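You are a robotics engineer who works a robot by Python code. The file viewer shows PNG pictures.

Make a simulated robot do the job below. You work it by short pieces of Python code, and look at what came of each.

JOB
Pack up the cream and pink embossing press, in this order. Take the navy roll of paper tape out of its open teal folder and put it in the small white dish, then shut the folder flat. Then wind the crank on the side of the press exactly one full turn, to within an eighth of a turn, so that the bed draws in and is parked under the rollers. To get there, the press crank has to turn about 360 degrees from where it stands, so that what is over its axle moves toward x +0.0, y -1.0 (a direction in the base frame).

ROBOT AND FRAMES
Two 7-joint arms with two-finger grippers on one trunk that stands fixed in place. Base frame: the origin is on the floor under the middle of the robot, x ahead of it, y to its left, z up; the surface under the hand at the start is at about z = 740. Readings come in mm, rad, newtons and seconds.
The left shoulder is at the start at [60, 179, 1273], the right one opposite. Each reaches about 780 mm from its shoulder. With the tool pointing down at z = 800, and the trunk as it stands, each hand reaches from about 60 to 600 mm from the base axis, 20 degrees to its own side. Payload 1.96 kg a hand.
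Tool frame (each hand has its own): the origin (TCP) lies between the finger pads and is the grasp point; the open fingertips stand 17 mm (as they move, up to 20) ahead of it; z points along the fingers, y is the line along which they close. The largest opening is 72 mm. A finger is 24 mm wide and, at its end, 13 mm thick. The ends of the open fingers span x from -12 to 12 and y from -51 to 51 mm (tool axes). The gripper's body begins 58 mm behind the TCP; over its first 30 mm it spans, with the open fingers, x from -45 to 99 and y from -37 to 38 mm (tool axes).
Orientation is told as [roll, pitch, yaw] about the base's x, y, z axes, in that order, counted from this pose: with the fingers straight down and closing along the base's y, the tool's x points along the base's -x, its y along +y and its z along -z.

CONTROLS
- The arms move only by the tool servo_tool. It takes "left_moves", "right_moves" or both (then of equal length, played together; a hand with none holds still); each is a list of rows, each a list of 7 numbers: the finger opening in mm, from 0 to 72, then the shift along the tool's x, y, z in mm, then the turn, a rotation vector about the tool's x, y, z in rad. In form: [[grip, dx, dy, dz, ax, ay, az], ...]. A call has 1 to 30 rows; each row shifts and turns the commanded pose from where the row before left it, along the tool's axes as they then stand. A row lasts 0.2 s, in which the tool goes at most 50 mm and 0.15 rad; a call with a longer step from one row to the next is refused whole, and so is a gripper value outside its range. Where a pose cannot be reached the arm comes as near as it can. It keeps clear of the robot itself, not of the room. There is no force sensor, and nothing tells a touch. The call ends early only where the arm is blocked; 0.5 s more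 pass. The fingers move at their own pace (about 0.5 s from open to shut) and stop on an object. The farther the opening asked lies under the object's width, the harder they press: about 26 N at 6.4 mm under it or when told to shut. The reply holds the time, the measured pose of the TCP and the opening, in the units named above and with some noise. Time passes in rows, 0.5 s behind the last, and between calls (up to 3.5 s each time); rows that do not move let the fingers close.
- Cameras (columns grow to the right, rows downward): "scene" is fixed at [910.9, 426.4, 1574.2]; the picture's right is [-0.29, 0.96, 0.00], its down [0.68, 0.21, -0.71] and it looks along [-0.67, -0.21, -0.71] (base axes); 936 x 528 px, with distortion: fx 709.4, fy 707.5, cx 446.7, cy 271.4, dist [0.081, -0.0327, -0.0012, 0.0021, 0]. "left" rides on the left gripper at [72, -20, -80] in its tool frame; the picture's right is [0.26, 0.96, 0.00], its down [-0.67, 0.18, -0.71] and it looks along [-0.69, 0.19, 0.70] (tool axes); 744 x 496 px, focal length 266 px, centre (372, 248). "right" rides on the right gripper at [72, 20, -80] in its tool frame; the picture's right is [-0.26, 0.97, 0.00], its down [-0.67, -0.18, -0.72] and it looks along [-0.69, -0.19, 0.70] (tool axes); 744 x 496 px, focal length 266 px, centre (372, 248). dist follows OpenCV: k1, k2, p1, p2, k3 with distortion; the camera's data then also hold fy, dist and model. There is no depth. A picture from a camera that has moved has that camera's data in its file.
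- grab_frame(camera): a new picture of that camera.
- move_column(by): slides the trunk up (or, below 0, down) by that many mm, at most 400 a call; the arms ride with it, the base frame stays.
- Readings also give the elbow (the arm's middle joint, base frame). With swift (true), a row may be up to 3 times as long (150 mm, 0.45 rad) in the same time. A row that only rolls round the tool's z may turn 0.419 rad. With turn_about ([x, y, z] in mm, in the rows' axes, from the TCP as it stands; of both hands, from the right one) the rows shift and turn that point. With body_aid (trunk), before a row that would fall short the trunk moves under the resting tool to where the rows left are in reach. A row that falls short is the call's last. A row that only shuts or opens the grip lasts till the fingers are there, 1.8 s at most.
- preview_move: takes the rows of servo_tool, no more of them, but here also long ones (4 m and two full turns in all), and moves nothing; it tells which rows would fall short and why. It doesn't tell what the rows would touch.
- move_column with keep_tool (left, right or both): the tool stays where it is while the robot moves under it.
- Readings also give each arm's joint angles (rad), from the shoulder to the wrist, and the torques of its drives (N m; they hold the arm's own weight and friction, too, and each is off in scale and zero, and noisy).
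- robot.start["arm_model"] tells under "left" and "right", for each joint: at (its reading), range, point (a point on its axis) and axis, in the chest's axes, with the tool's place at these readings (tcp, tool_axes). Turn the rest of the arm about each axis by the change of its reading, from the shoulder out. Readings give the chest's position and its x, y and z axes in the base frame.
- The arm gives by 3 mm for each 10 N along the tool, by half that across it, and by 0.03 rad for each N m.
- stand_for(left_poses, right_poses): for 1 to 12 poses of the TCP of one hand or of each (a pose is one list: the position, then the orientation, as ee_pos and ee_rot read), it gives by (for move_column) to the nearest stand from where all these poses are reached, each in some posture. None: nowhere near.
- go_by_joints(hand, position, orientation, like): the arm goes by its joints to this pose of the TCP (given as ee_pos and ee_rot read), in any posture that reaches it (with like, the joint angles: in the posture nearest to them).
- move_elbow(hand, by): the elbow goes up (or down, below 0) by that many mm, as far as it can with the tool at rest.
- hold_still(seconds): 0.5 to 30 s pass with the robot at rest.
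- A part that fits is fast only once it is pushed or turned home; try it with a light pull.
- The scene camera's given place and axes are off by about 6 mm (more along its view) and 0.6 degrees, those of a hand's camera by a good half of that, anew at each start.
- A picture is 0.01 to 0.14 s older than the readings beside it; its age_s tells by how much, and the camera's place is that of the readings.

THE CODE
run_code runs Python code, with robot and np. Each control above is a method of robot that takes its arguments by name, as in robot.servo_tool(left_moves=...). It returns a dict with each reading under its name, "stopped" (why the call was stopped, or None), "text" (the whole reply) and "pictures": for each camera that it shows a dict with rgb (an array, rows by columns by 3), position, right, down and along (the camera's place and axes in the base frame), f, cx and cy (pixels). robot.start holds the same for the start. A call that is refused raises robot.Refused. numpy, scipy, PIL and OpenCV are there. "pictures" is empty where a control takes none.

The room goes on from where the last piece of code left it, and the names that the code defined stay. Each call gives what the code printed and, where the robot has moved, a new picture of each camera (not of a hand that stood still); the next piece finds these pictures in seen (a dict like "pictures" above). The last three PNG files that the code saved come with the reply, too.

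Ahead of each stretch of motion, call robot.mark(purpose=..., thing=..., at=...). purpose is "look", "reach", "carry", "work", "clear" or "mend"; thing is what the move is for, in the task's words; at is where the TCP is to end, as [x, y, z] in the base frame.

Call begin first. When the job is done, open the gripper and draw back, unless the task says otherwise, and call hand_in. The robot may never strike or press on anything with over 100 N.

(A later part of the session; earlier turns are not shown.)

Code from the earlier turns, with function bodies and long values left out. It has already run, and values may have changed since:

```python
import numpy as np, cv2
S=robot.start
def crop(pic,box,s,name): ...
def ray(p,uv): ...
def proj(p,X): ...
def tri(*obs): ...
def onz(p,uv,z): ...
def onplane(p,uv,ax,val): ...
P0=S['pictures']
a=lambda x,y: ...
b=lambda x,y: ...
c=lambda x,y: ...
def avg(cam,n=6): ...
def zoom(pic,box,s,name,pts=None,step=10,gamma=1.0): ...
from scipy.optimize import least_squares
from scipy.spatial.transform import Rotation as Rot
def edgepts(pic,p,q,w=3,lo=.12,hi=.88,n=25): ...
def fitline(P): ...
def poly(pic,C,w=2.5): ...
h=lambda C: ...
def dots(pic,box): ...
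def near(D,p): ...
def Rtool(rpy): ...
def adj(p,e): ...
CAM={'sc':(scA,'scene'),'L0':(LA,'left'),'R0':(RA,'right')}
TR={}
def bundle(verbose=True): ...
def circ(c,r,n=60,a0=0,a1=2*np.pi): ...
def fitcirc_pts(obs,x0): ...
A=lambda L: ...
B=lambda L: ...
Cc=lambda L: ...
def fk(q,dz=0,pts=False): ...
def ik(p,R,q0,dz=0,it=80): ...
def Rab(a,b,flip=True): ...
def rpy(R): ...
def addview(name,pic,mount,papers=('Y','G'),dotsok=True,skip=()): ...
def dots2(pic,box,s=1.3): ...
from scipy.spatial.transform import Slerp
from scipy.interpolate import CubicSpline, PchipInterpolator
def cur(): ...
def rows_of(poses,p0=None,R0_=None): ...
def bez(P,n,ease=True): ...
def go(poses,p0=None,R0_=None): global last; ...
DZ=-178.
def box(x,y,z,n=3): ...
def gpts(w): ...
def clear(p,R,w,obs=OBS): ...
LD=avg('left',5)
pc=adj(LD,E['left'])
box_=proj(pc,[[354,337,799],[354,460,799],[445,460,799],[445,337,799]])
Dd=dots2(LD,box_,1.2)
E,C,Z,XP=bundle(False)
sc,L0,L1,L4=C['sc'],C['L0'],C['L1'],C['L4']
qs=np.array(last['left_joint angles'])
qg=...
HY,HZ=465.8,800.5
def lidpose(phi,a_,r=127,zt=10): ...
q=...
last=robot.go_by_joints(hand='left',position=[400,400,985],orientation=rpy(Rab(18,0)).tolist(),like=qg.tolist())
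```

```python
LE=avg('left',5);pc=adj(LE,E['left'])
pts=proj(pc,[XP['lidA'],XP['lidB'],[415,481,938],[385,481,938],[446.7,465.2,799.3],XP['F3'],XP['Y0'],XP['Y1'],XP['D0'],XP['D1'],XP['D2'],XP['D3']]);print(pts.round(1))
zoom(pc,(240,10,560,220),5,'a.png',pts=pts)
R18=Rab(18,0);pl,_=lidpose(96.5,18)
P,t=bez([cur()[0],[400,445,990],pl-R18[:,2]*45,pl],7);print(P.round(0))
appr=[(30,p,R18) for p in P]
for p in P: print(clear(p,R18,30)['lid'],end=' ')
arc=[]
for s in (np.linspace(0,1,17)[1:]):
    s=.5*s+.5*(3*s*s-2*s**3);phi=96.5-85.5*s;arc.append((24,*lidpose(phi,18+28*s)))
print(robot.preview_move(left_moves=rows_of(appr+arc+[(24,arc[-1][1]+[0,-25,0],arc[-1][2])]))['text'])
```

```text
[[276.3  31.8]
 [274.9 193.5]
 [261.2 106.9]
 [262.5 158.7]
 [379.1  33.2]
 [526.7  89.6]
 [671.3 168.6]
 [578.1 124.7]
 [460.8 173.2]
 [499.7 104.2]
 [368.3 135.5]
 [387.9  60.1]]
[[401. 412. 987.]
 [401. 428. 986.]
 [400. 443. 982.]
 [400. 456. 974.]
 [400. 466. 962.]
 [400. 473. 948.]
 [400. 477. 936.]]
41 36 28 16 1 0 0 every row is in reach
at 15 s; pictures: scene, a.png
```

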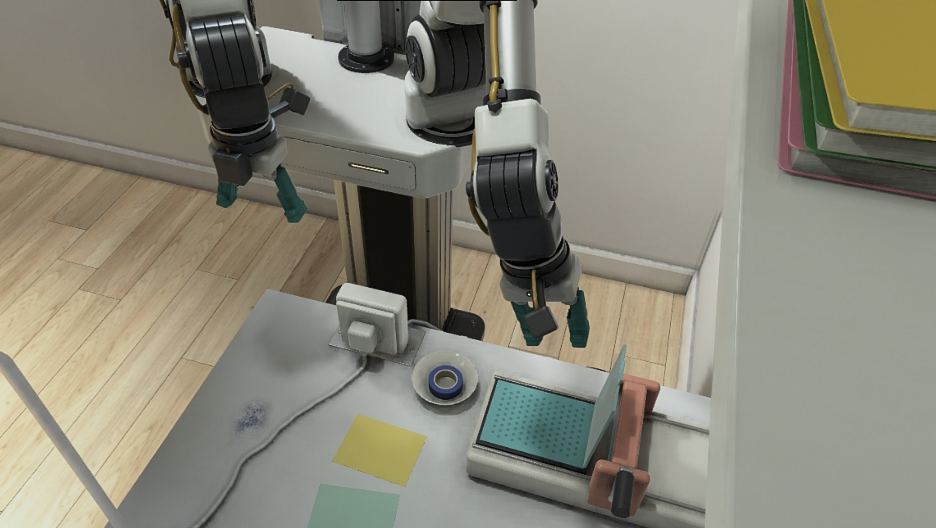

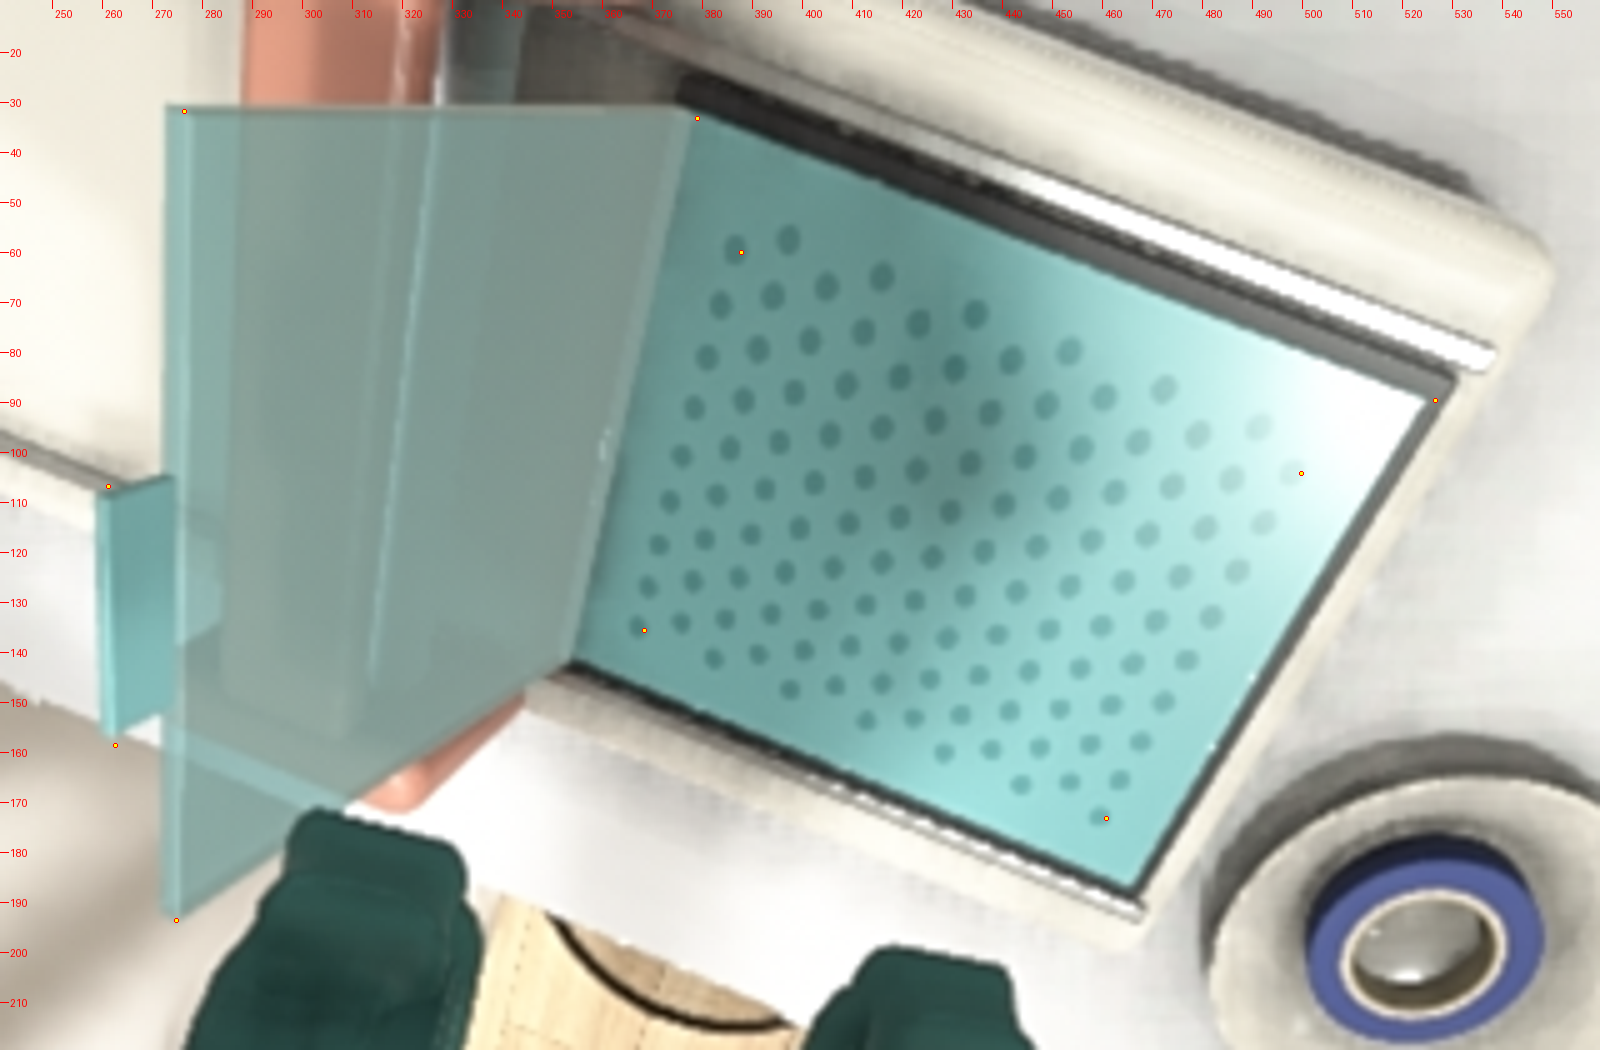

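```python
robot.mark(purpose='reach',thing='teal folder',at=pl.round().tolist())
go(appr)
```

```text
time: 16.6
left_ee_pos: [397.6, 478.6, 934.4]
left_ee_rot: [-0.311, -0.004, -3.142]
left_width: 29.7
left_joint angles: [0.812, 0.539, 0.23, 1.815, 2.545, -0.7, -0.18]
left_joint torques: [-0.14, -13.37, 0.24, -3.88, -0.38, 0.01, 0.06]
left_elbow: [180.7, 293.5, 1308.1]
right_ee_pos: [338.9, 25.0, 1017.3]
right_ee_rot: [-0.002, 0.003, 0.0]
right_width: 71.9
right_joint angles: [-0.485, 0.124, 0.152, 2.058, -0.023, 0.962, 0.648]
right_joint torques: [-0.12, -7.87, 0.76, -5.38, -0.02, 0.1, -0.04]
right_elbow: [114.6, -143.4, 1355.9]
left joints allow a turn about the tool's z of: [3.142, -3.316]
trunk travel left (down, up): [-638.0, 352.0]
chest position: [1.9, 1.3, 1092.9]
chest axes: [[1.0, 0.0, -0.0013], [0.0, 1.0, -0.0013], [0.0013, 0.0013, 1.0]]
at 17 s; pictures: scene, left
```

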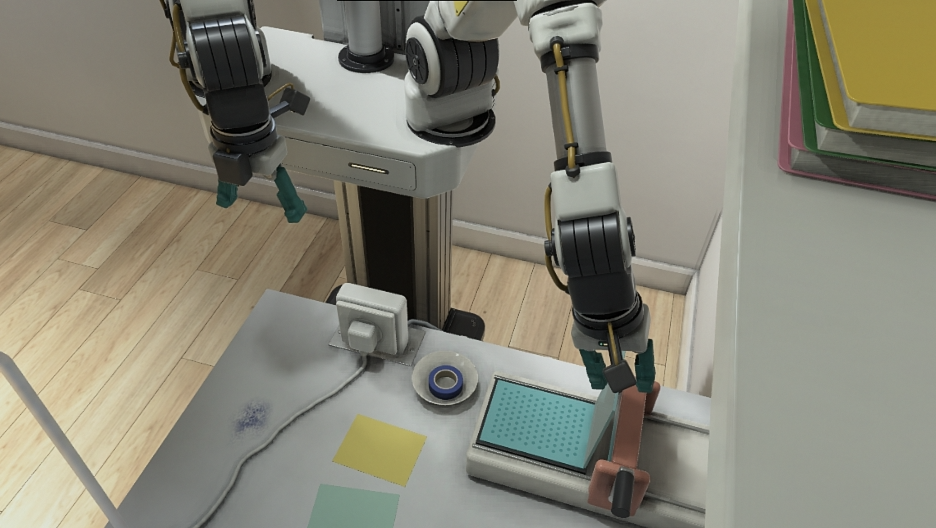

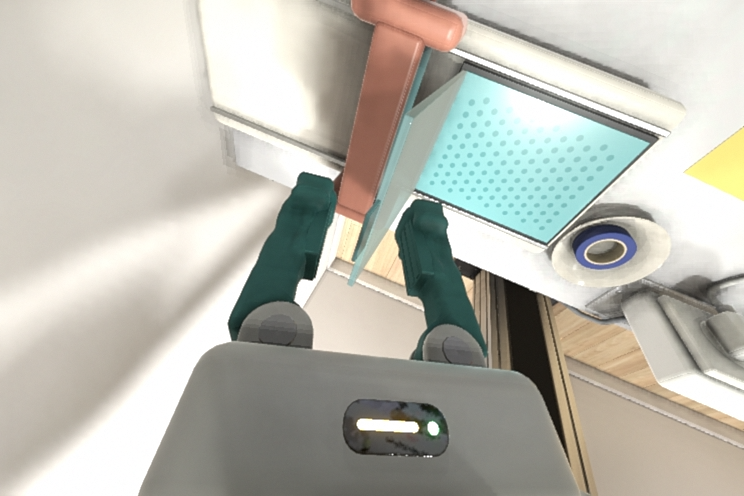

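```python
cmd=[pl+np.array([400,400,985.])-np.array([401.7,399.2,985.7]),R18]
def goc(poses):
    r=go(poses,cmd[0],cmd[1]);cmd[0]=np.array(poses[-1][1],float);cmd[1]=poses[-1][2];print('cmd',cmd[0].round(1));return r
arc=[(20,p,R) for g,p,R in arc]
robot.mark(purpose='work',thing='teal folder',at=arc[-1][1].round().tolist())
goc(arc)
scC=avg('scene',3);zoom(dict(sc,rgb=scC['rgb']),(400,330,680,528),5,'a.png',gamma=.8)
```

```text
time: 20.2
left_ee_pos: [399.3, 333.0, 833.3]
left_ee_rot: [-0.802, -0.002, 3.14]
left_width: 19.5
left_joint angles: [0.047, 0.803, -0.009, 2.056, 1.785, -0.82, 1.182]
left_joint torques: [0.02, -12.75, -1.45, -0.91, -0.41, -0.85, 0.06]
left_elbow: [277.8, 188.0, 1254.7]
right_ee_pos: [339.0, 24.6, 1017.3]
right_ee_rot: [-0.002, 0.003, 0.0]
right_width: 71.9
right_joint angles: [-0.485, 0.124, 0.152, 2.058, -0.024, 0.963, 0.649]
right_joint torques: [-0.08, -7.9, 0.78, -5.26, 0.05, 0.05, -0.02]
right_elbow: [114.6, -143.4, 1355.9]
left joints allow a turn about the tool's z of: [4.189, -1.92]
trunk travel left (down, up): [-638.0, 352.0]
chest position: [2.2, 0.6, 1092.9]
chest axes: [[1.0, 0.0, -0.0016], [0.0, 1.0, -0.0006], [0.0016, 0.0006, 1.0]]
cmd [400.  333.9 831.7]
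at 20 s; pictures: scene, left, a.png
```

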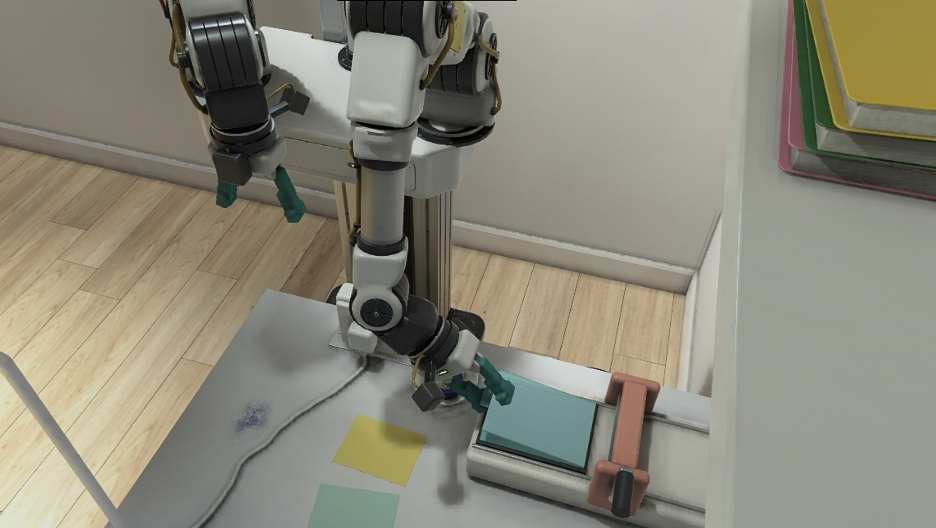

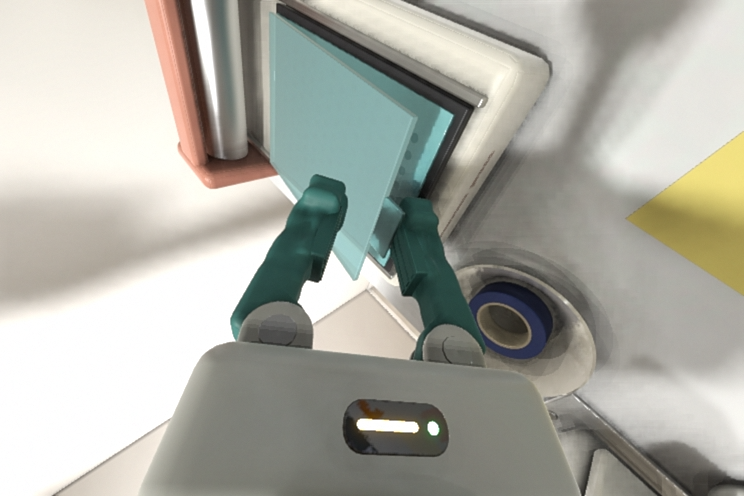

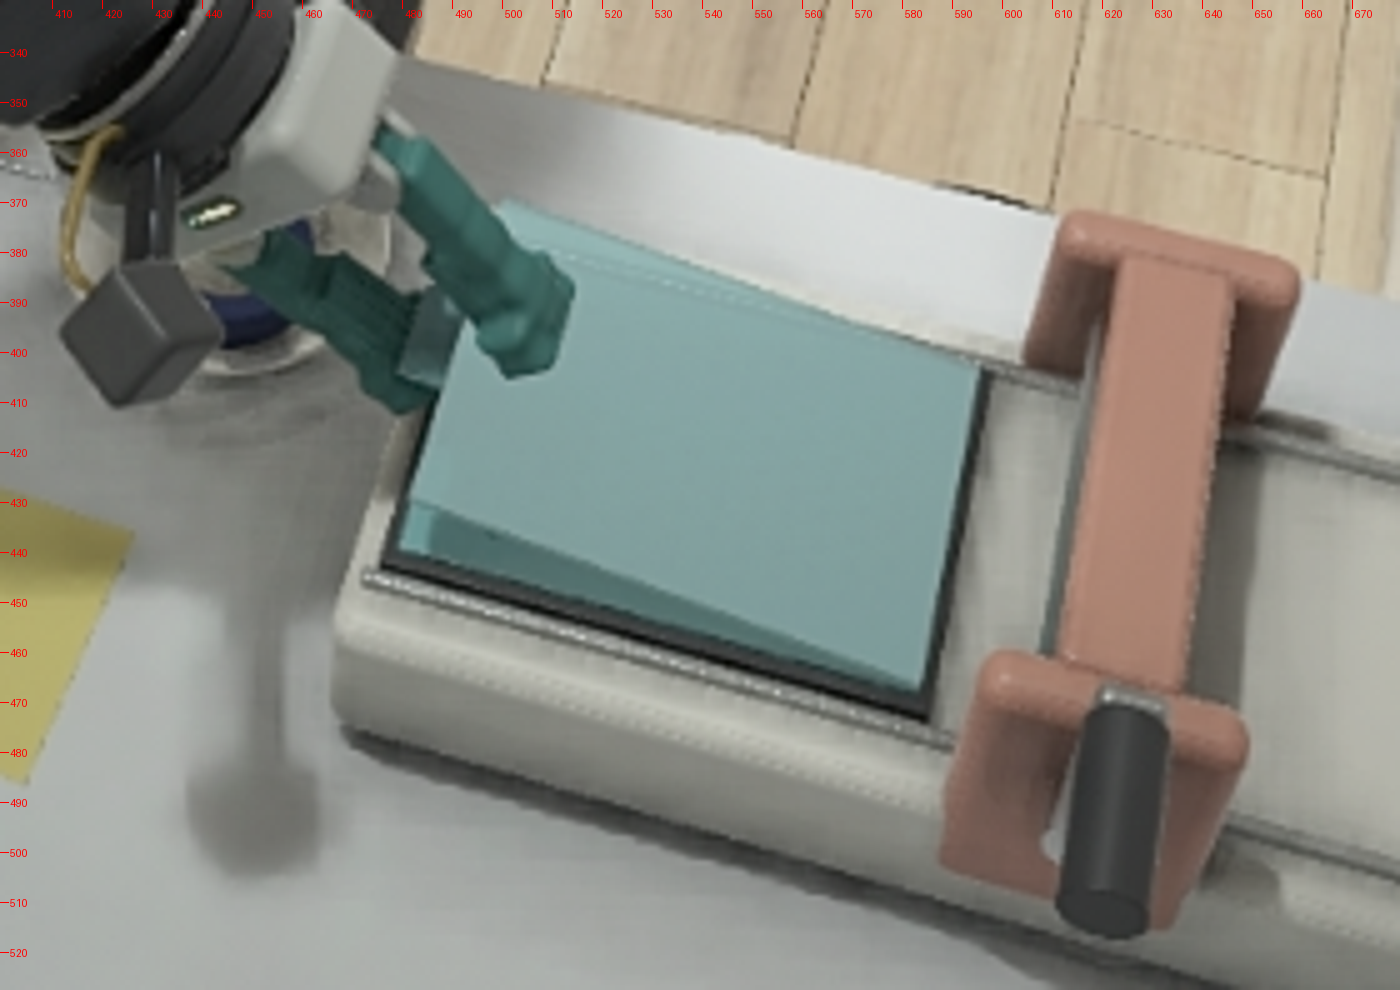

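```python
Rl=cmd[1]
robot.mark(purpose='clear',thing='teal folder',at=[404,308,834])
goc([(20,[400,328,828.5],Rl),(20,[400,321,827],Rl),(20,[401,314,828],Rl),(20,[404,308,834],Rl)])
scC=avg('scene',3);zoom(dict(sc,rgb=scC['rgb']),(400,330,680,528),5,'a.png',gamma=.8)
LF=avg('left',4);crop(LF,(130,0,620,330),3,'b.png')
```

```text
time: 21.7
left_ee_pos: [404.0, 307.0, 834.9]
left_ee_rot: [-0.802, -0.002, 3.14]
left_width: 19.5
left_joint angles: [0.01, 0.803, 0.033, 2.044, 1.841, -0.869, 1.18]
left_joint torques: [0.22, -11.99, -0.83, -1.44, -0.4, -0.9, 0.04]
left_elbow: [278.5, 178.6, 1255.5]
right_ee_pos: [339.0, 24.6, 1017.3]
right_ee_rot: [-0.002, 0.003, 0.0]
right_width: 71.9
right_joint angles: [-0.485, 0.124, 0.152, 2.058, -0.024, 0.963, 0.649]
right_joint torques: [-0.07, -7.51, 0.64, -5.17, 0.03, 0.05, 0.02]
right_elbow: [114.6, -143.4, 1355.9]
left joints allow a turn about the tool's z of: [4.189, -1.92]
trunk travel left (down, up): [-638.0, 352.0]
chest position: [2.5, 1.0, 1092.9]
chest axes: [[1.0, 0.0, -0.0016], [0.0, 1.0, -0.0006], [0.0016, 0.0006, 1.0]]
cmd [404. 308. 834.]
at 22 s; pictures: scene, left, a.png, b.png
```

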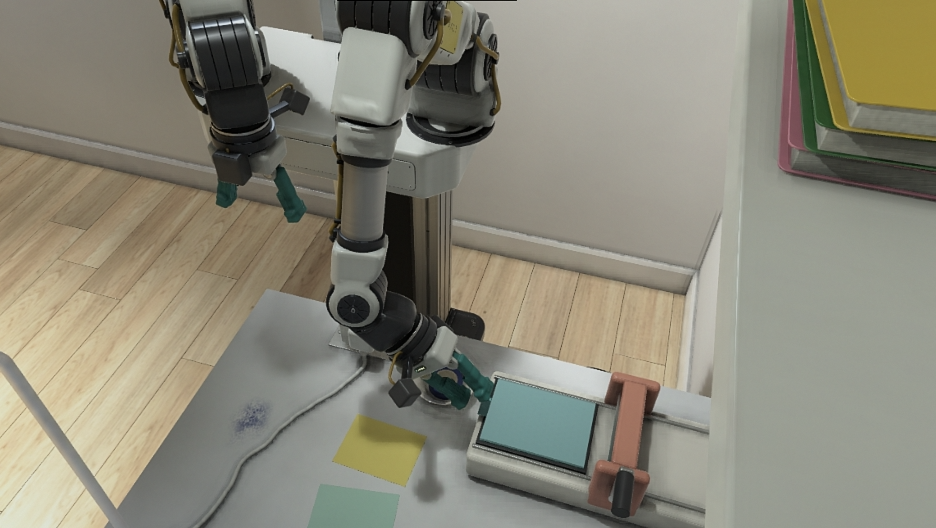

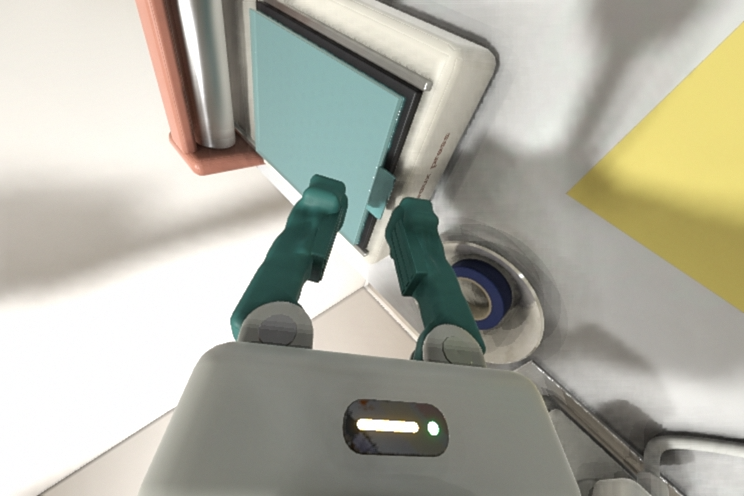

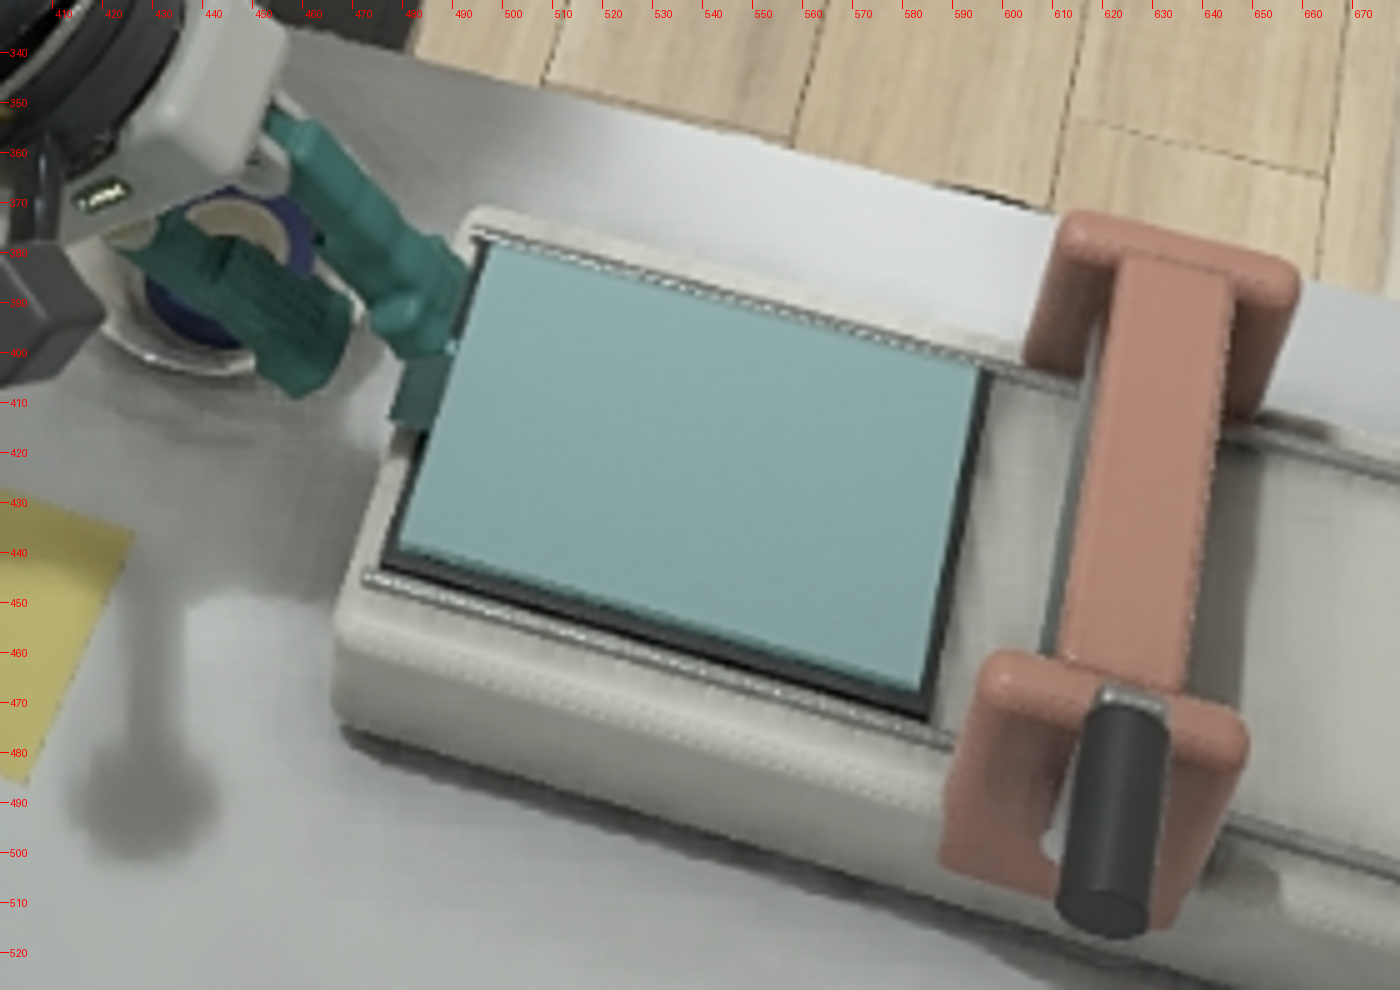

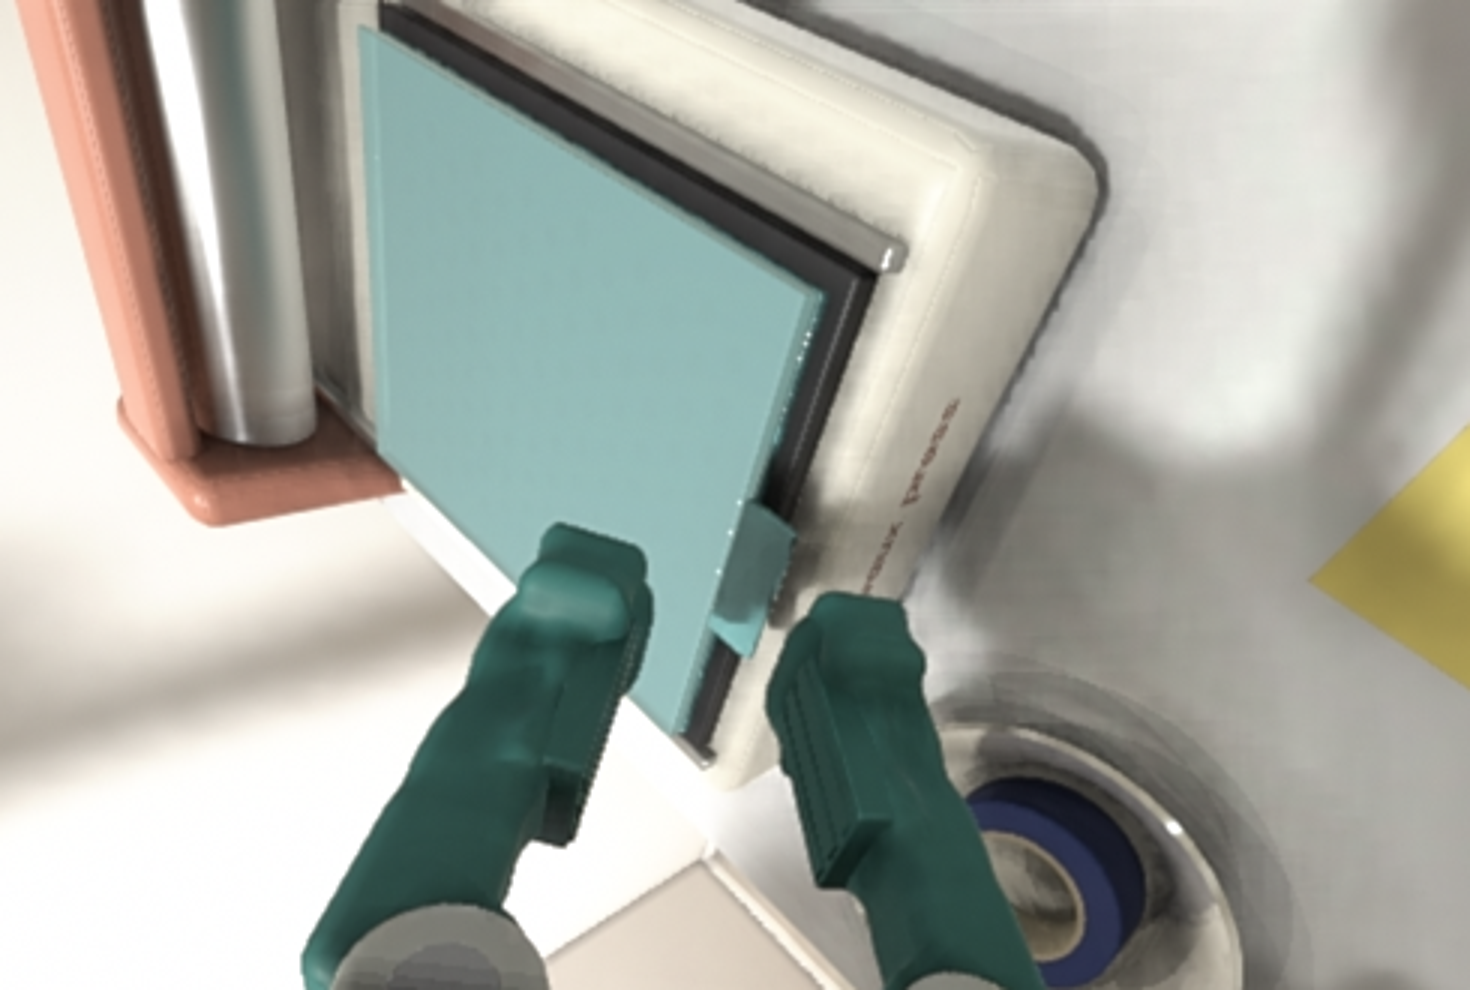

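```python
OBS2=dict(body=((330,469),(320,690),(740,803)),head=((328,471),(474,536),(740,850)),handle=((478,530),(494,515),(805,885)),lever=((630,700),(485,625),(740,802)),punch=((602,700),(448,625),(740,756)),table=((250,900),(-40,690),(700,740)))
Rg=Rab(35,10);Hc=np.array([511,505,874.])
pre=Hc-Rg[:,2]*62
P,t=bez([cmd[0],[415,308,885],[510,420,955],pre],11)
sl=Slerp([0,1],Rot.from_matrix([cmd[1],Rg]))
way=[(20 if i<1 else 45,p,sl(s).as_matrix()) for i,(p,s) in enumerate(zip(P,t))]
for g,p,R in way: print(p.round(0),clear(p,R,g,OBS2))
def camat(p,R):
    Rl_=Rtool(S['left_ee_rot']);q=dict(P0['left'])
    T=R@Rl_.T;q['position']=p+T@(np.array(q['position'])-S['left_ee_pos'])
    for k in('right','down','along'):q[k]=T@np.array(q[k])
    return q
print(proj(camat(pre,Rg),[[485,505,816],[528,505,874],[485,505,874]]))
print(robot.preview_move(left_moves=rows_of(way,cmd[0],cmd[1]))['text'])
```

```text
[407. 309. 843.] {'body': 16, 'head': 133, 'handle': 164, 'lever': 254, 'punch': 230, 'table': 70}
[413. 314. 855.] {'body': 22, 'head': 120, 'handle': 149, 'lever': 251, 'punch': 229, 'table': 74}
[423. 323. 870.] {'body': 28, 'head': 113, 'handle': 136, 'lever': 243, 'punch': 224, 'table': 89}
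[437. 339. 887.] {'body': 43, 'head': 104, 'handle': 118, 'lever': 230, 'punch': 215, 'table': 106}
[454. 359. 903.] {'body': 59, 'head': 95, 'handle': 97, 'lever': 215, 'punch': 202, 'table': 122}
[472. 382. 916.] {'body': 73, 'head': 89, 'handle': 79, 'lever': 198, 'punch': 188, 'table': 135}
[489. 406. 926.] {'body': 85, 'head': 83, 'handle': 65, 'lever': 181, 'punch': 176, 'table': 145}
[503. 428. 931.] {'body': 92, 'head': 75, 'handle': 56, 'lever': 165, 'punch': 166, 'table': 151}
[513. 447. 931.] {'body': 96, 'head': 69, 'handle': 43, 'lever': 151, 'punch': 158, 'table': 151}
[519. 461. 928.] {'body': 95, 'head': 62, 'handle': 34, 'lever': 140, 'punch': 152, 'table': 148}
[522. 470. 924.] {'body': 92, 'head': 57, 'handle': 25, 'lever': 133, 'punch': 147, 'table': 144}
[[406.84567899 160.21901921]
 [379.10634005 135.78799117]
 [360.37814181 194.24011444]]
every row is in reach
at 22 s; pictures: scene
```

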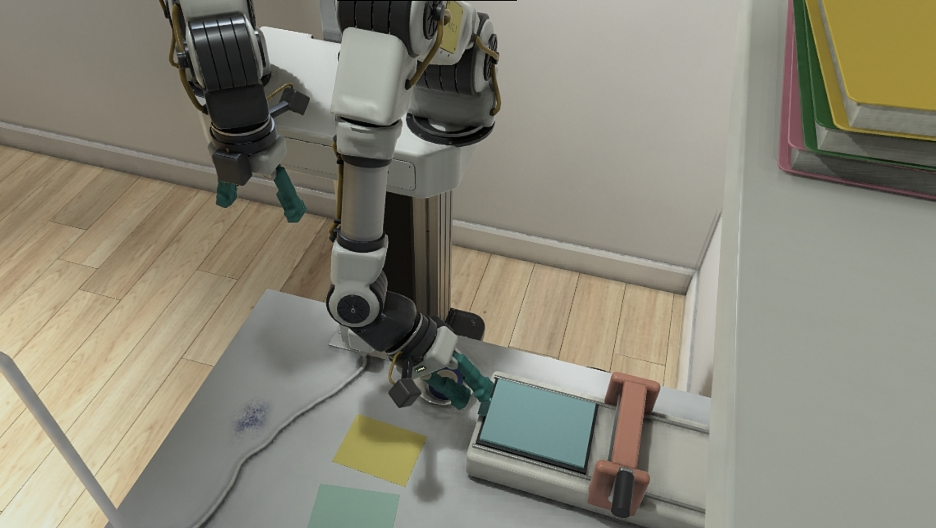

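```python
robot.mark(purpose='reach',thing='press crank',at=Hc.tolist())
goc(way)
LG=avg('left',6);L6=adj(LG,E['left'])
zoom(L6,(320,90,480,240),9,'a.png',pts=proj(L6,[[485,505,816],[528,505,874],[485,505,874],[470,478.8,767.8]]),gamma=.8)
```

```text
time: 25.1
left_ee_pos: [521.4, 470.0, 923.6]
left_ee_rot: [-0.615, -0.148, -3.04]
left_width: 44.9
left_joint angles: [0.45, 0.986, 0.157, 1.154, 2.281, -1.143, 0.12]
left_joint torques: [0.05, -16.6, -0.11, -4.71, -0.69, -0.45, 0.0]
left_elbow: [281.0, 283.0, 1213.0]
right_ee_pos: [339.0, 25.0, 1017.3]
right_ee_rot: [-0.002, 0.003, 0.0]
right_width: 71.9
right_joint angles: [-0.485, 0.122, 0.152, 2.059, -0.024, 0.962, 0.649]
right_joint torques: [-0.1, -7.35, 0.5, -5.35, -0.01, 0.09, 0.0]
right_elbow: [120.1, -143.3, 1355.4]
left joints allow a turn about the tool's z of: [3.142, -3.142]
trunk travel left (down, up): [-638.0, 352.0]
chest position: [2.0, 0.9, 1092.7]
chest axes: [[1.0, 0.0, -0.0018], [0.0, 1.0, -0.0011], [0.0018, 0.0011, 1.0]]
cmd [521.8 470.  924. ]
at 25 s; pictures: scene, left, a.png
```

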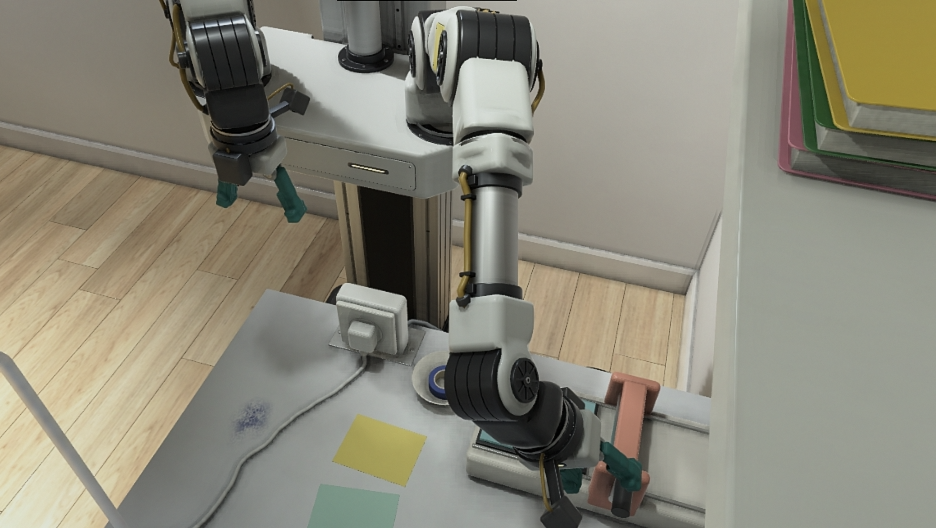

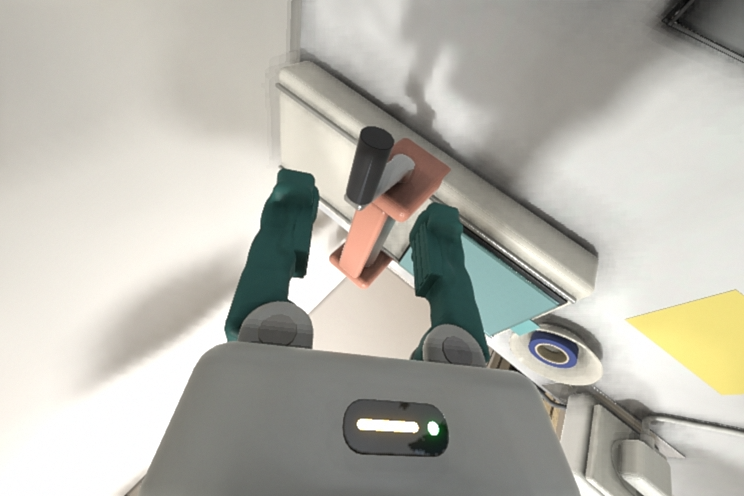

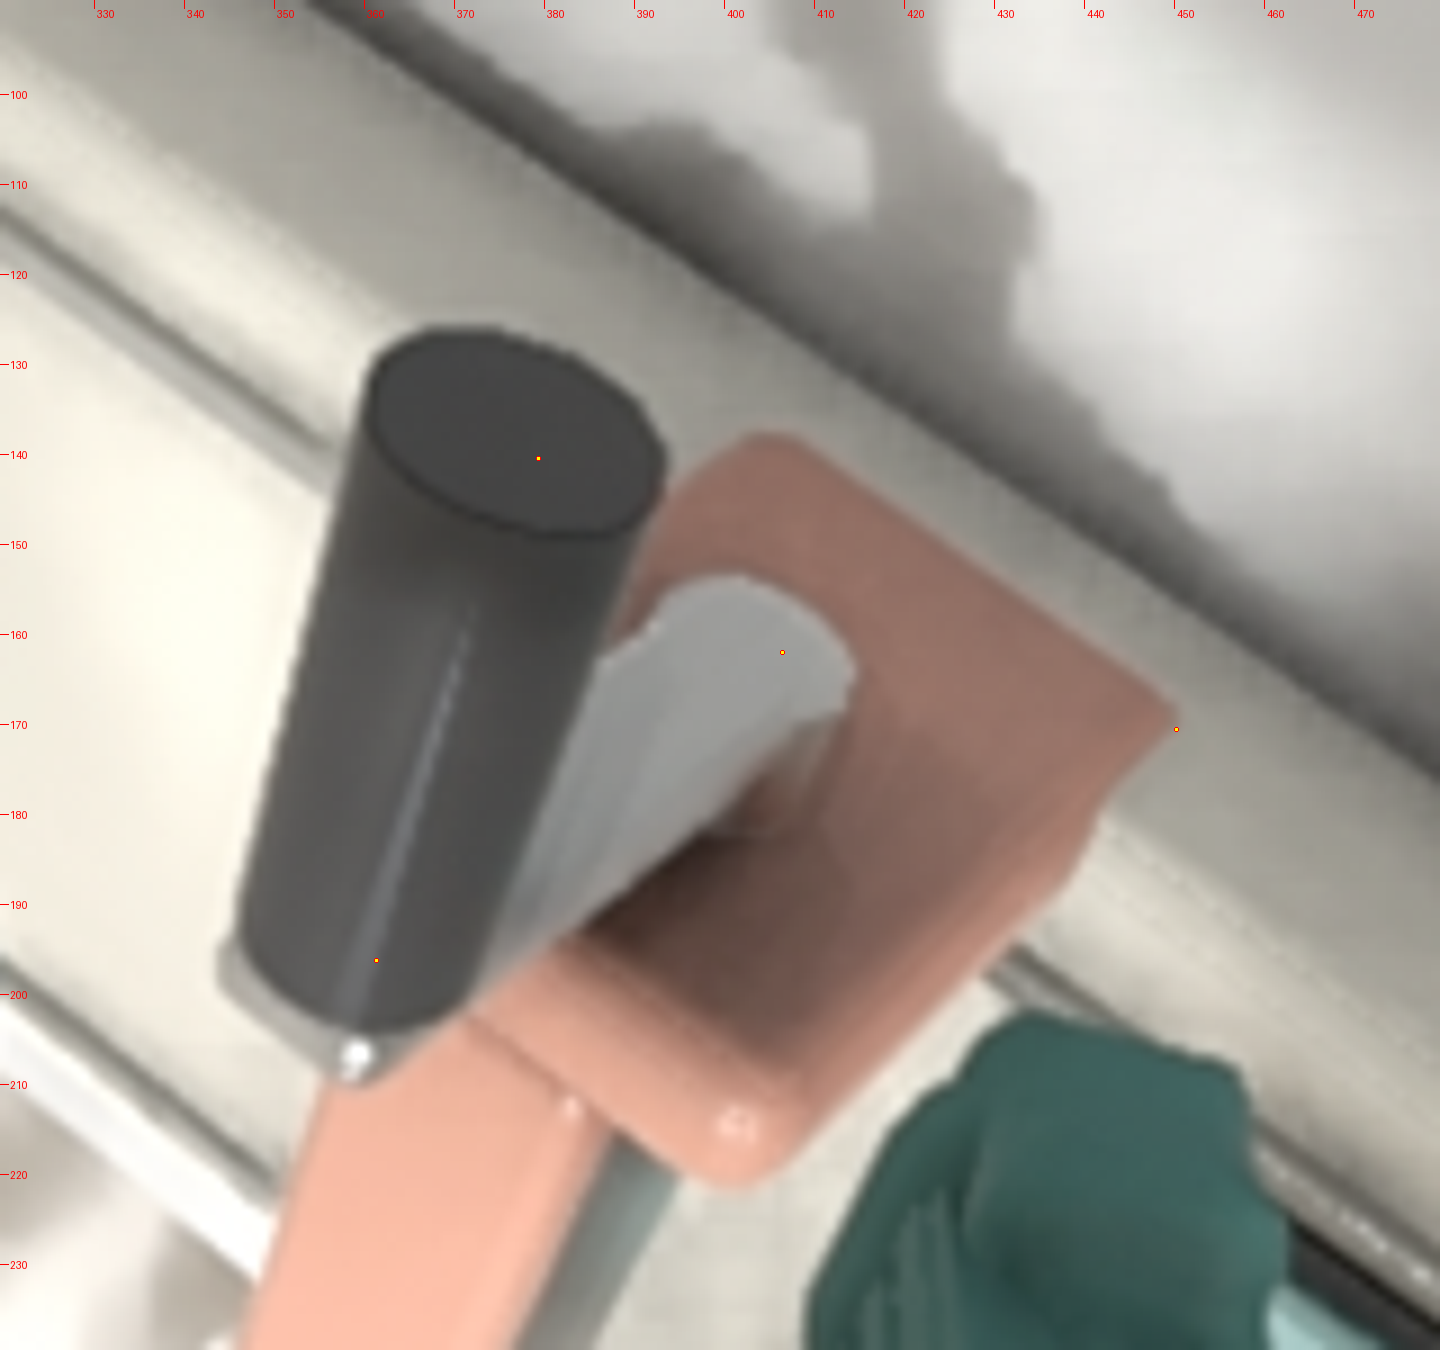

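```python
CAM['L5']=(LE,'left');pc=adj(LE,E['left'])
box_=proj(pc,[[354,337,799],[354,460,799],[445,460,799],[445,337,799]]);Dd=dots2(LE,box_,1.4)
for n in ('D0','D2','D3','D4','D5','D6'):
    uv=proj(pc,XP[n])[0];f=near(Dd,uv);print(n,(f-uv).round(1))
    if np.linalg.norm(f-uv)<2.5: TR[n][1].append(('L5',f,.4))
def corner(pic,c0,e1,e2,w=3):
    c0=np.array(c0,float);l1=fitline(edgepts(pic,c0,e1,w));l2=fitline(edgepts(pic,c0,e2,w));x=np.cross(l1,l2);return x[:2]/x[2]
def addY(name,pic,idx):
    pc=adj(pic,E['left']);uv=proj(pc,[XP['Y%d'%i] for i in range(4)])
    for i in idx:
        def clip(j):
            for s in np.linspace(1,.1,19):
                e=uv[i]+(uv[j]-uv[i])*s
                if 4<e[0]<739 and 4<e[1]<491: return e
        f=corner(pic,uv[i],clip((i+1)%4),clip((i-1)%4),4);print(name,i,uv[i].round(1),(f-uv[i]).round(1));TR['Y%d'%i][1].append((name,f,.5))
addY('L5',LE,(0,1,2))
TR['lidA'][1].append(('L5',(275,30.7),1.));TR['lidB'][1].append(('L5',(273.5,192.5),1.))
CAM['L6']=(LG,'left');addY('L6',LG,(0,1,2))
E,C,Z,XP=bundle(False);print(E['left'],Z,XP['D0'],XP['Y1'])
sc,L0,L1,L4,L6,R0=[C[k] for k in('sc','L0','L1','L4','L6','R0')]
def fitx(obs,x0,fixx=None):
    def res(x):
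        r=[]
        for p,uvs in obs:
            for uv in uvs:
                o,d=ray(p,uv);P=o+d*((fixx or x[0])-o[0])/d[0];r.append(np.hypot(*(P[1:]-x[1:3]))-x[3])
        return r
    o=least_squares(res,x0);return o.x.round(1),np.round(o.fun,1)
he=fitx([(L6,[(360,134),(363,128.5),(371,125.7),(383,128.7),(391,135),(393.6,141.5),(390,148),(382,149.6),(370,146.3),(363,141)]),(sc,[(610.6,510),(613,514),(622,517.3),(628,515.5),(629.2,512.5),(619,507.6)])],[528,505,874,9.5]);print('handle end',he)
print(tri((L6,(376.8,137.7)),(sc,(620,512.4)),(L0,(385,195))))
hubobs=[(L6,[(391.7,159),(394,155),(400,153.3),(407,156),(412,160),(414.6,164),(413.5,168)]),(sc,[(607.7,498.5),(608.5,500.8),(611,502.5),(609,495.8)])]
print('hub',fitx(hubobs,[485,505,818,9]))
for x in (484,486,488): print(x,fitx(hubobs[:1],[x,505,818,9],x)[0], fitx([(L6,[(345.7,193),(348,198.5),(354,203),(361,204.5),(367,203.5),(371.5,200.5)])],[x,505,874,9],x)[0])
print('cheek',tri((L6,(450.3,168.5)),(sc,(587.3,502))),tri((L6,(406,137.5)),(sc,(633,515.7))))
```

```text
D0 [-1.4 -0.3]
D2 [-1.2 -0.5]
D3 [-1.3 -0.5]
D4 [-1.4 -0.6]
D5 [-1.4 -0.3]
D6 [-1.4 -0.5]
L5 0 [671.3 168.6] [-2.4 -0.1]
L5 1 [578.1 124.7] [-2.  -0.1]
L5 2 [658.7  31.5] [-2.4  0.3]
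L6 0 [722.8 394. ] [-1.9  0.5]
L6 1 [625.2 318.2] [-1.7  0.2]
Traceback (most recent call last):
  File "code27", line 19, in <module>
    CAM['L6']=(LG,'left');addY('L6',LG,(0,1,2))
                          ~~~~^^^^^^^^^^^^^^^^^
  File "code27", line 16, in addY
    f=corner(pic,uv[i],clip((i+1)%4),clip((i-1)%4),4);print(name,i,uv[i].round(1),(f-uv[i]).round(1));TR['Y%d'%i][1].append((name,f,.5))
  File "code27", line 8, in corner
    c0=np.array(c0,float);l1=fitline(edgepts(pic,c0,e1,w));l2=fitline(edgepts(pic,c0,e2,w));x=np.cross(l1,l2);return x[:2]/x[2]
                             ~~~~~~~^^^^^^^^^^^^^^^^^^^^^^
  File "code5", line 16, in fitline
    m=P.mean(0);t=np.linalg.svd(P-m)[2][0];n=np.array([-t[1],t[0]]);r=(P-m)@n
                  ~~~~~~~~~~~~~^^^^^
numpy.linalg.LinAlgError: SVD did not converge
at 25 s; pictures: none, as the robot has not moved
```

```python
E,C,Z,XP=bundle(False);print(E['left'],Z,XP['D0'],XP['Y1'])
sc,L0,L1,L4,L6,R0=[C[k] for k in('sc','L0','L1','L4','L6','R0')]
def fitx(obs,x0,fixx=None):
    def res(x):
        r=[]
        for p,uvs in obs:
            for uv in uvs:
                o,d=ray(p,uv);P=o+d*((fixx or x[0])-o[0])/d[0];r.append(np.hypot(*(P[1:]-x[1:3]))-x[3])
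        return r
    o=least_squares(res,x0);return o.x.round(1),np.round(o.fun,1)
he=fitx([(L6,[(360,134),(363,128.5),(371,125.7),(383,128.7),(391,135),(393.6,141.5),(390,148),(382,149.6),(370,146.3),(363,141)]),(sc,[(610.6,510),(613,514),(622,517.3),(628,515.5),(629.2,512.5),(619,507.6)])],[528,505,874,9.5]);print('handle end',he)
print(tri((L6,(376.8,137.7)),(sc,(620,512.4)),(L0,(385,195))))
hubobs=[(L6,[(391.7,159),(394,155),(400,153.3),(407,156),(412,160),(414.6,164),(413.5,168)]),(sc,[(607.7,498.5),(608.5,500.8),(611,502.5),(609,495.8)])]
print('hub',fitx(hubobs,[485,505,818,9]))
for x in (484,486,488): print(x,fitx(hubobs[:1],[x,505,818,9],x)[0], fitx([(L6,[(345.7,193),(348,198.5),(354,203),(361,204.5),(367,203.5),(371.5,200.5)])],[x,505,874,9],x)[0])
print('cheek',tri((L6,(450.3,168.5)),(sc,(587.3,502))),tri((L6,(406,137.5)),(sc,(633,515.7))))
# roller, from the two views at the folder
L7=adj(LF,E['left'])
print('roller edges',[onplane(L7,uv,0,342) for uv in ((130+205/3,430/3),(130+260/3,446/3),(130+314/3,425/3))])
zoom(L7,(160,0,280,190),7,'b.png',gamma=1.5)
```

```text
[ 1.90777724  0.54815939 -4.56256018 -0.00102669  0.00120564  0.00188664] {'tab': np.float64(740.3605727486444), 'fold': np.float64(798.3565119904797)} [364.67281559 350.72138886 798.38345875] [430.16187206 263.97319825 740.43138629]
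handle end (array([530. , 505.7, 875.5,   9.4]), array([-0.2, -0.3,  0.3,  0.4, -0. , -0.3,  0.1,  0.3,  0.3,  0.2, -0.3, -0.1,  0.2, -0.7,  0.5, -0.4]))
(array([528.8, 506.4, 873.7]), [0.3, 0.4, 0.1])
hub (array([488.2, 505.3, 821.9,   9.1]), array([ 0.1, -0.2,  0.3, -0.4, -0.3,  0.3,  0.3, -0.6,  0.2,  0.2, -0.1]))
484 [484.  507.  816.4   9.6] [484.  507.3 872.6   9.2]
486 [486.  506.1 819.2   9.4] [486.  506.4 874.4   9.1]
488 [488.  505.2 821.9   9.3] [488.  505.4 876.3   8.9]
cheek (array([469.2, 479.8, 763.4]), [0.3, 0.3]) (array([467.2, 533.8, 759.6]), [0.0, 0.0])
roller edges [array([342. , 510.2, 831.3]), array([342. , 498. , 821.2]), array([342. , 505.9, 801.7])]
at 25 s; pictures: b.png
```

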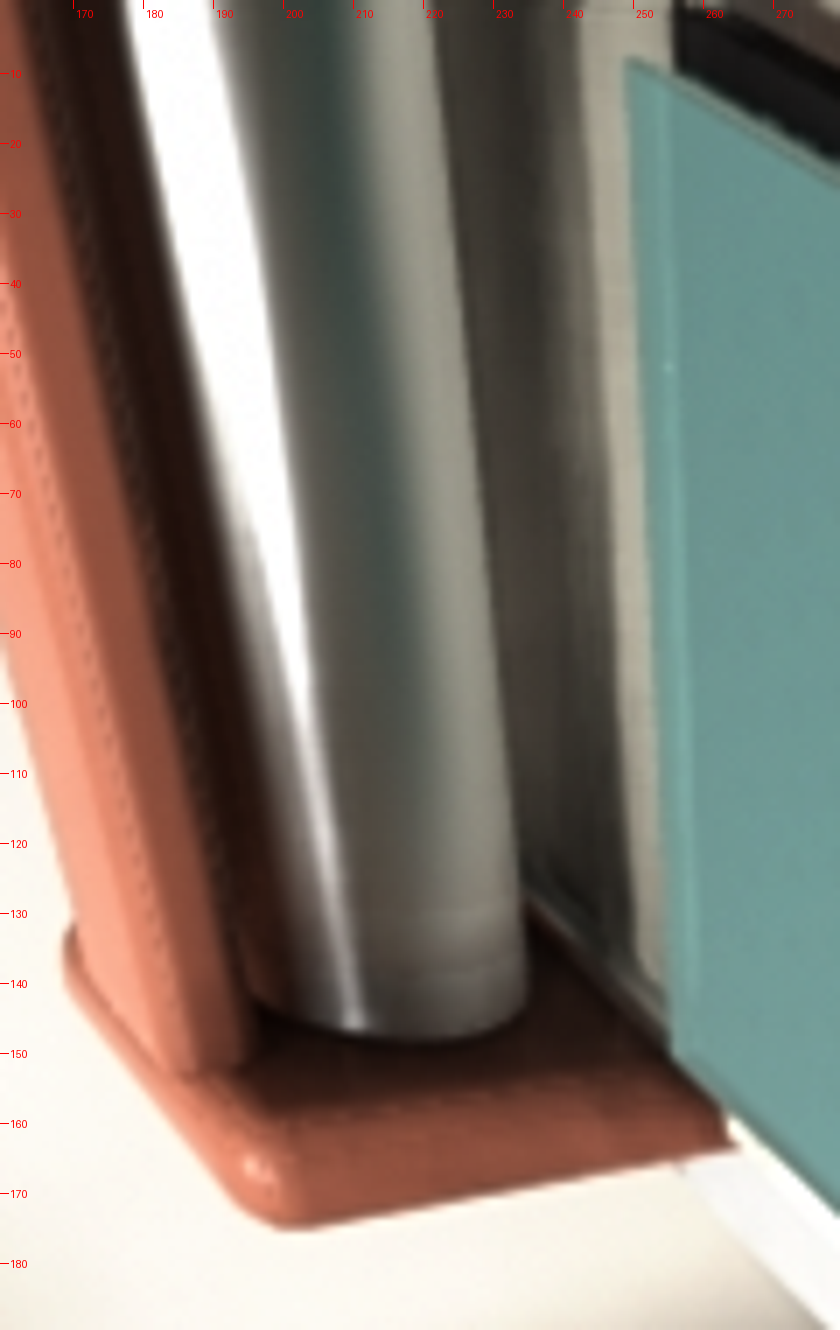

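```python
AY,AZ,RC=506.2,819.2,55.1
def crankpose(th,a_,b_,x=514,zt=7.5):
    t=np.radians(th);R=Rab(a_,b_);return np.array([x,AY-RC*np.sin(t),AZ+RC*np.cos(t)])-R[:,2]*zt,R
GP=np.r_[box((-11,11),(-22,22),(10,19.5),4),box((-12,12),(-38,38),(-58,-25),4),box((-45,-25),(-20,20),(-100,-58),7),box((-25,25),(-38,38),(-100,-58),5),box((55,99),(-38,0),(-105,-62),4),box((-45,45),(-45,45),(-230,-100),4)]
def clr(p,R,th):
    X=GP@R.T+p;o={}
    ob=dict(OBS2);ob.pop('handle');ob['head']=((328,470),(478,535),(740,850))
    for k,bx in ob.items():
        bx=np.array(bx);o[k]=np.linalg.norm(np.maximum(np.maximum(bx[:,0]-X,X-bx[:,1]),0),axis=1).min()
    t=np.radians(th);u=np.array([-np.sin(t),np.cos(t)]);Y=X[:,1:]-[AY,AZ];s=np.clip(Y@u,0,RC);rad=np.linalg.norm(Y-s[:,None]*u,axis=1)-9.5
    o['arm']=np.hypot(np.maximum(rad,0),np.maximum(X[:,0]-487,0)).min();return o
def evalplan(af,b_,x,dz,show=False):
    q=np.array(last['left_joint angles']);qs=[];cs=[];es=[]
    for th in range(0,361,10):
        p,R=crankpose(th,af(th),b_,x);q,e=ik(p,R,q,dz);qs.append(q);es.append(e);cs.append(clr(p,R,th))
        if show: print(th,round(float(af(th))),p.round(0),q.round(2),{k:int(v) for k,v in cs[-1].items()})
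    qs=np.array(qs);print('b',b_,'x',x,'dz',dz,'j4min',qs[:,3].min().round(2),'at',10*qs[:,3].argmin(),'err',round(max(es),1),{k:round(float(min(c[k] for c in cs)),1) for k in cs[0]})
for amin in (15,20):
  af=PchipInterpolator([0,90,150,180,210,240,270,315,360],[35,25,amin,amin,amin+12,42,48,45,35])
  print('amin',amin)
  for b_,x in ((6,515),(8,514),(10,513)):
    for dz in (-181,-230): evalplan(af,b_,x,dz)
```

```text
amin 15
b 6 x 515 dz -181 j4min 0.72 at 190 err 0.0 {'body': 23.1, 'head': 7.1, 'lever': 21.0, 'punch': 64.9, 'table': 5.8, 'arm': 4.4}
b 6 x 515 dz -230 j4min 0.85 at 190 err 0.0 {'body': 23.1, 'head': 7.1, 'lever': 21.0, 'punch': 64.9, 'table': 5.8, 'arm': 4.4}
b 8 x 514 dz -181 j4min 0.64 at 190 err 0.0 {'body': 24.7, 'head': 8.6, 'lever': 17.4, 'punch': 61.3, 'table': 5.4, 'arm': 5.5}
b 8 x 514 dz -230 j4min 0.79 at 190 err 0.0 {'body': 24.7, 'head': 8.6, 'lever': 17.4, 'punch': 61.3, 'table': 5.4, 'arm': 5.5}
b 10 x 513 dz -181 j4min 0.54 at 190 err 0.0 {'body': 26.3, 'head': 10.1, 'lever': 13.8, 'punch': 57.6, 'table': 5.1, 'arm': 6.7}
b 10 x 513 dz -230 j4min 0.72 at 190 err 0.0 {'body': 26.3, 'head': 10.1, 'lever': 13.8, 'punch': 57.6, 'table': 5.1, 'arm': 6.7}
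amin 20
b 6 x 515 dz -181 j4min 0.81 at 190 err 0.0 {'body': 18.9, 'head': 7.1, 'lever': 19.6, 'punch': 63.3, 'table': 4.3, 'arm': 4.4}
b 6 x 515 dz -230 j4min 0.93 at 190 err 0.0 {'body': 18.9, 'head': 7.1, 'lever': 19.6, 'punch': 63.3, 'table': 4.3, 'arm': 4.4}
b 8 x 514 dz -181 j4min 0.74 at 190 err 0.0 {'body': 20.6, 'head': 8.6, 'lever': 16.1, 'punch': 59.8, 'table': 4.0, 'arm': 5.5}
b 8 x 514 dz -230 j4min 0.87 at 190 err 0.0 {'body': 20.6, 'head': 8.6, 'lever': 16.1, 'punch': 59.8, 'table': 4.0, 'arm': 5.5}
b 10 x 513 dz -181 j4min 0.66 at 190 err 0.0 {'body': 22.2, 'head': 10.1, 'lever': 12.7, 'punch': 56.3, 'table': 3.7, 'arm': 6.7}
b 10 x 513 dz -230 j4min 0.81 at 190 err 0.0 {'body': 22.2, 'head': 10.1, 'lever': 12.7, 'punch': 56.3, 'table': 3.7, 'arm': 6.7}
at 25 s; pictures: none, as the robot has not moved
```

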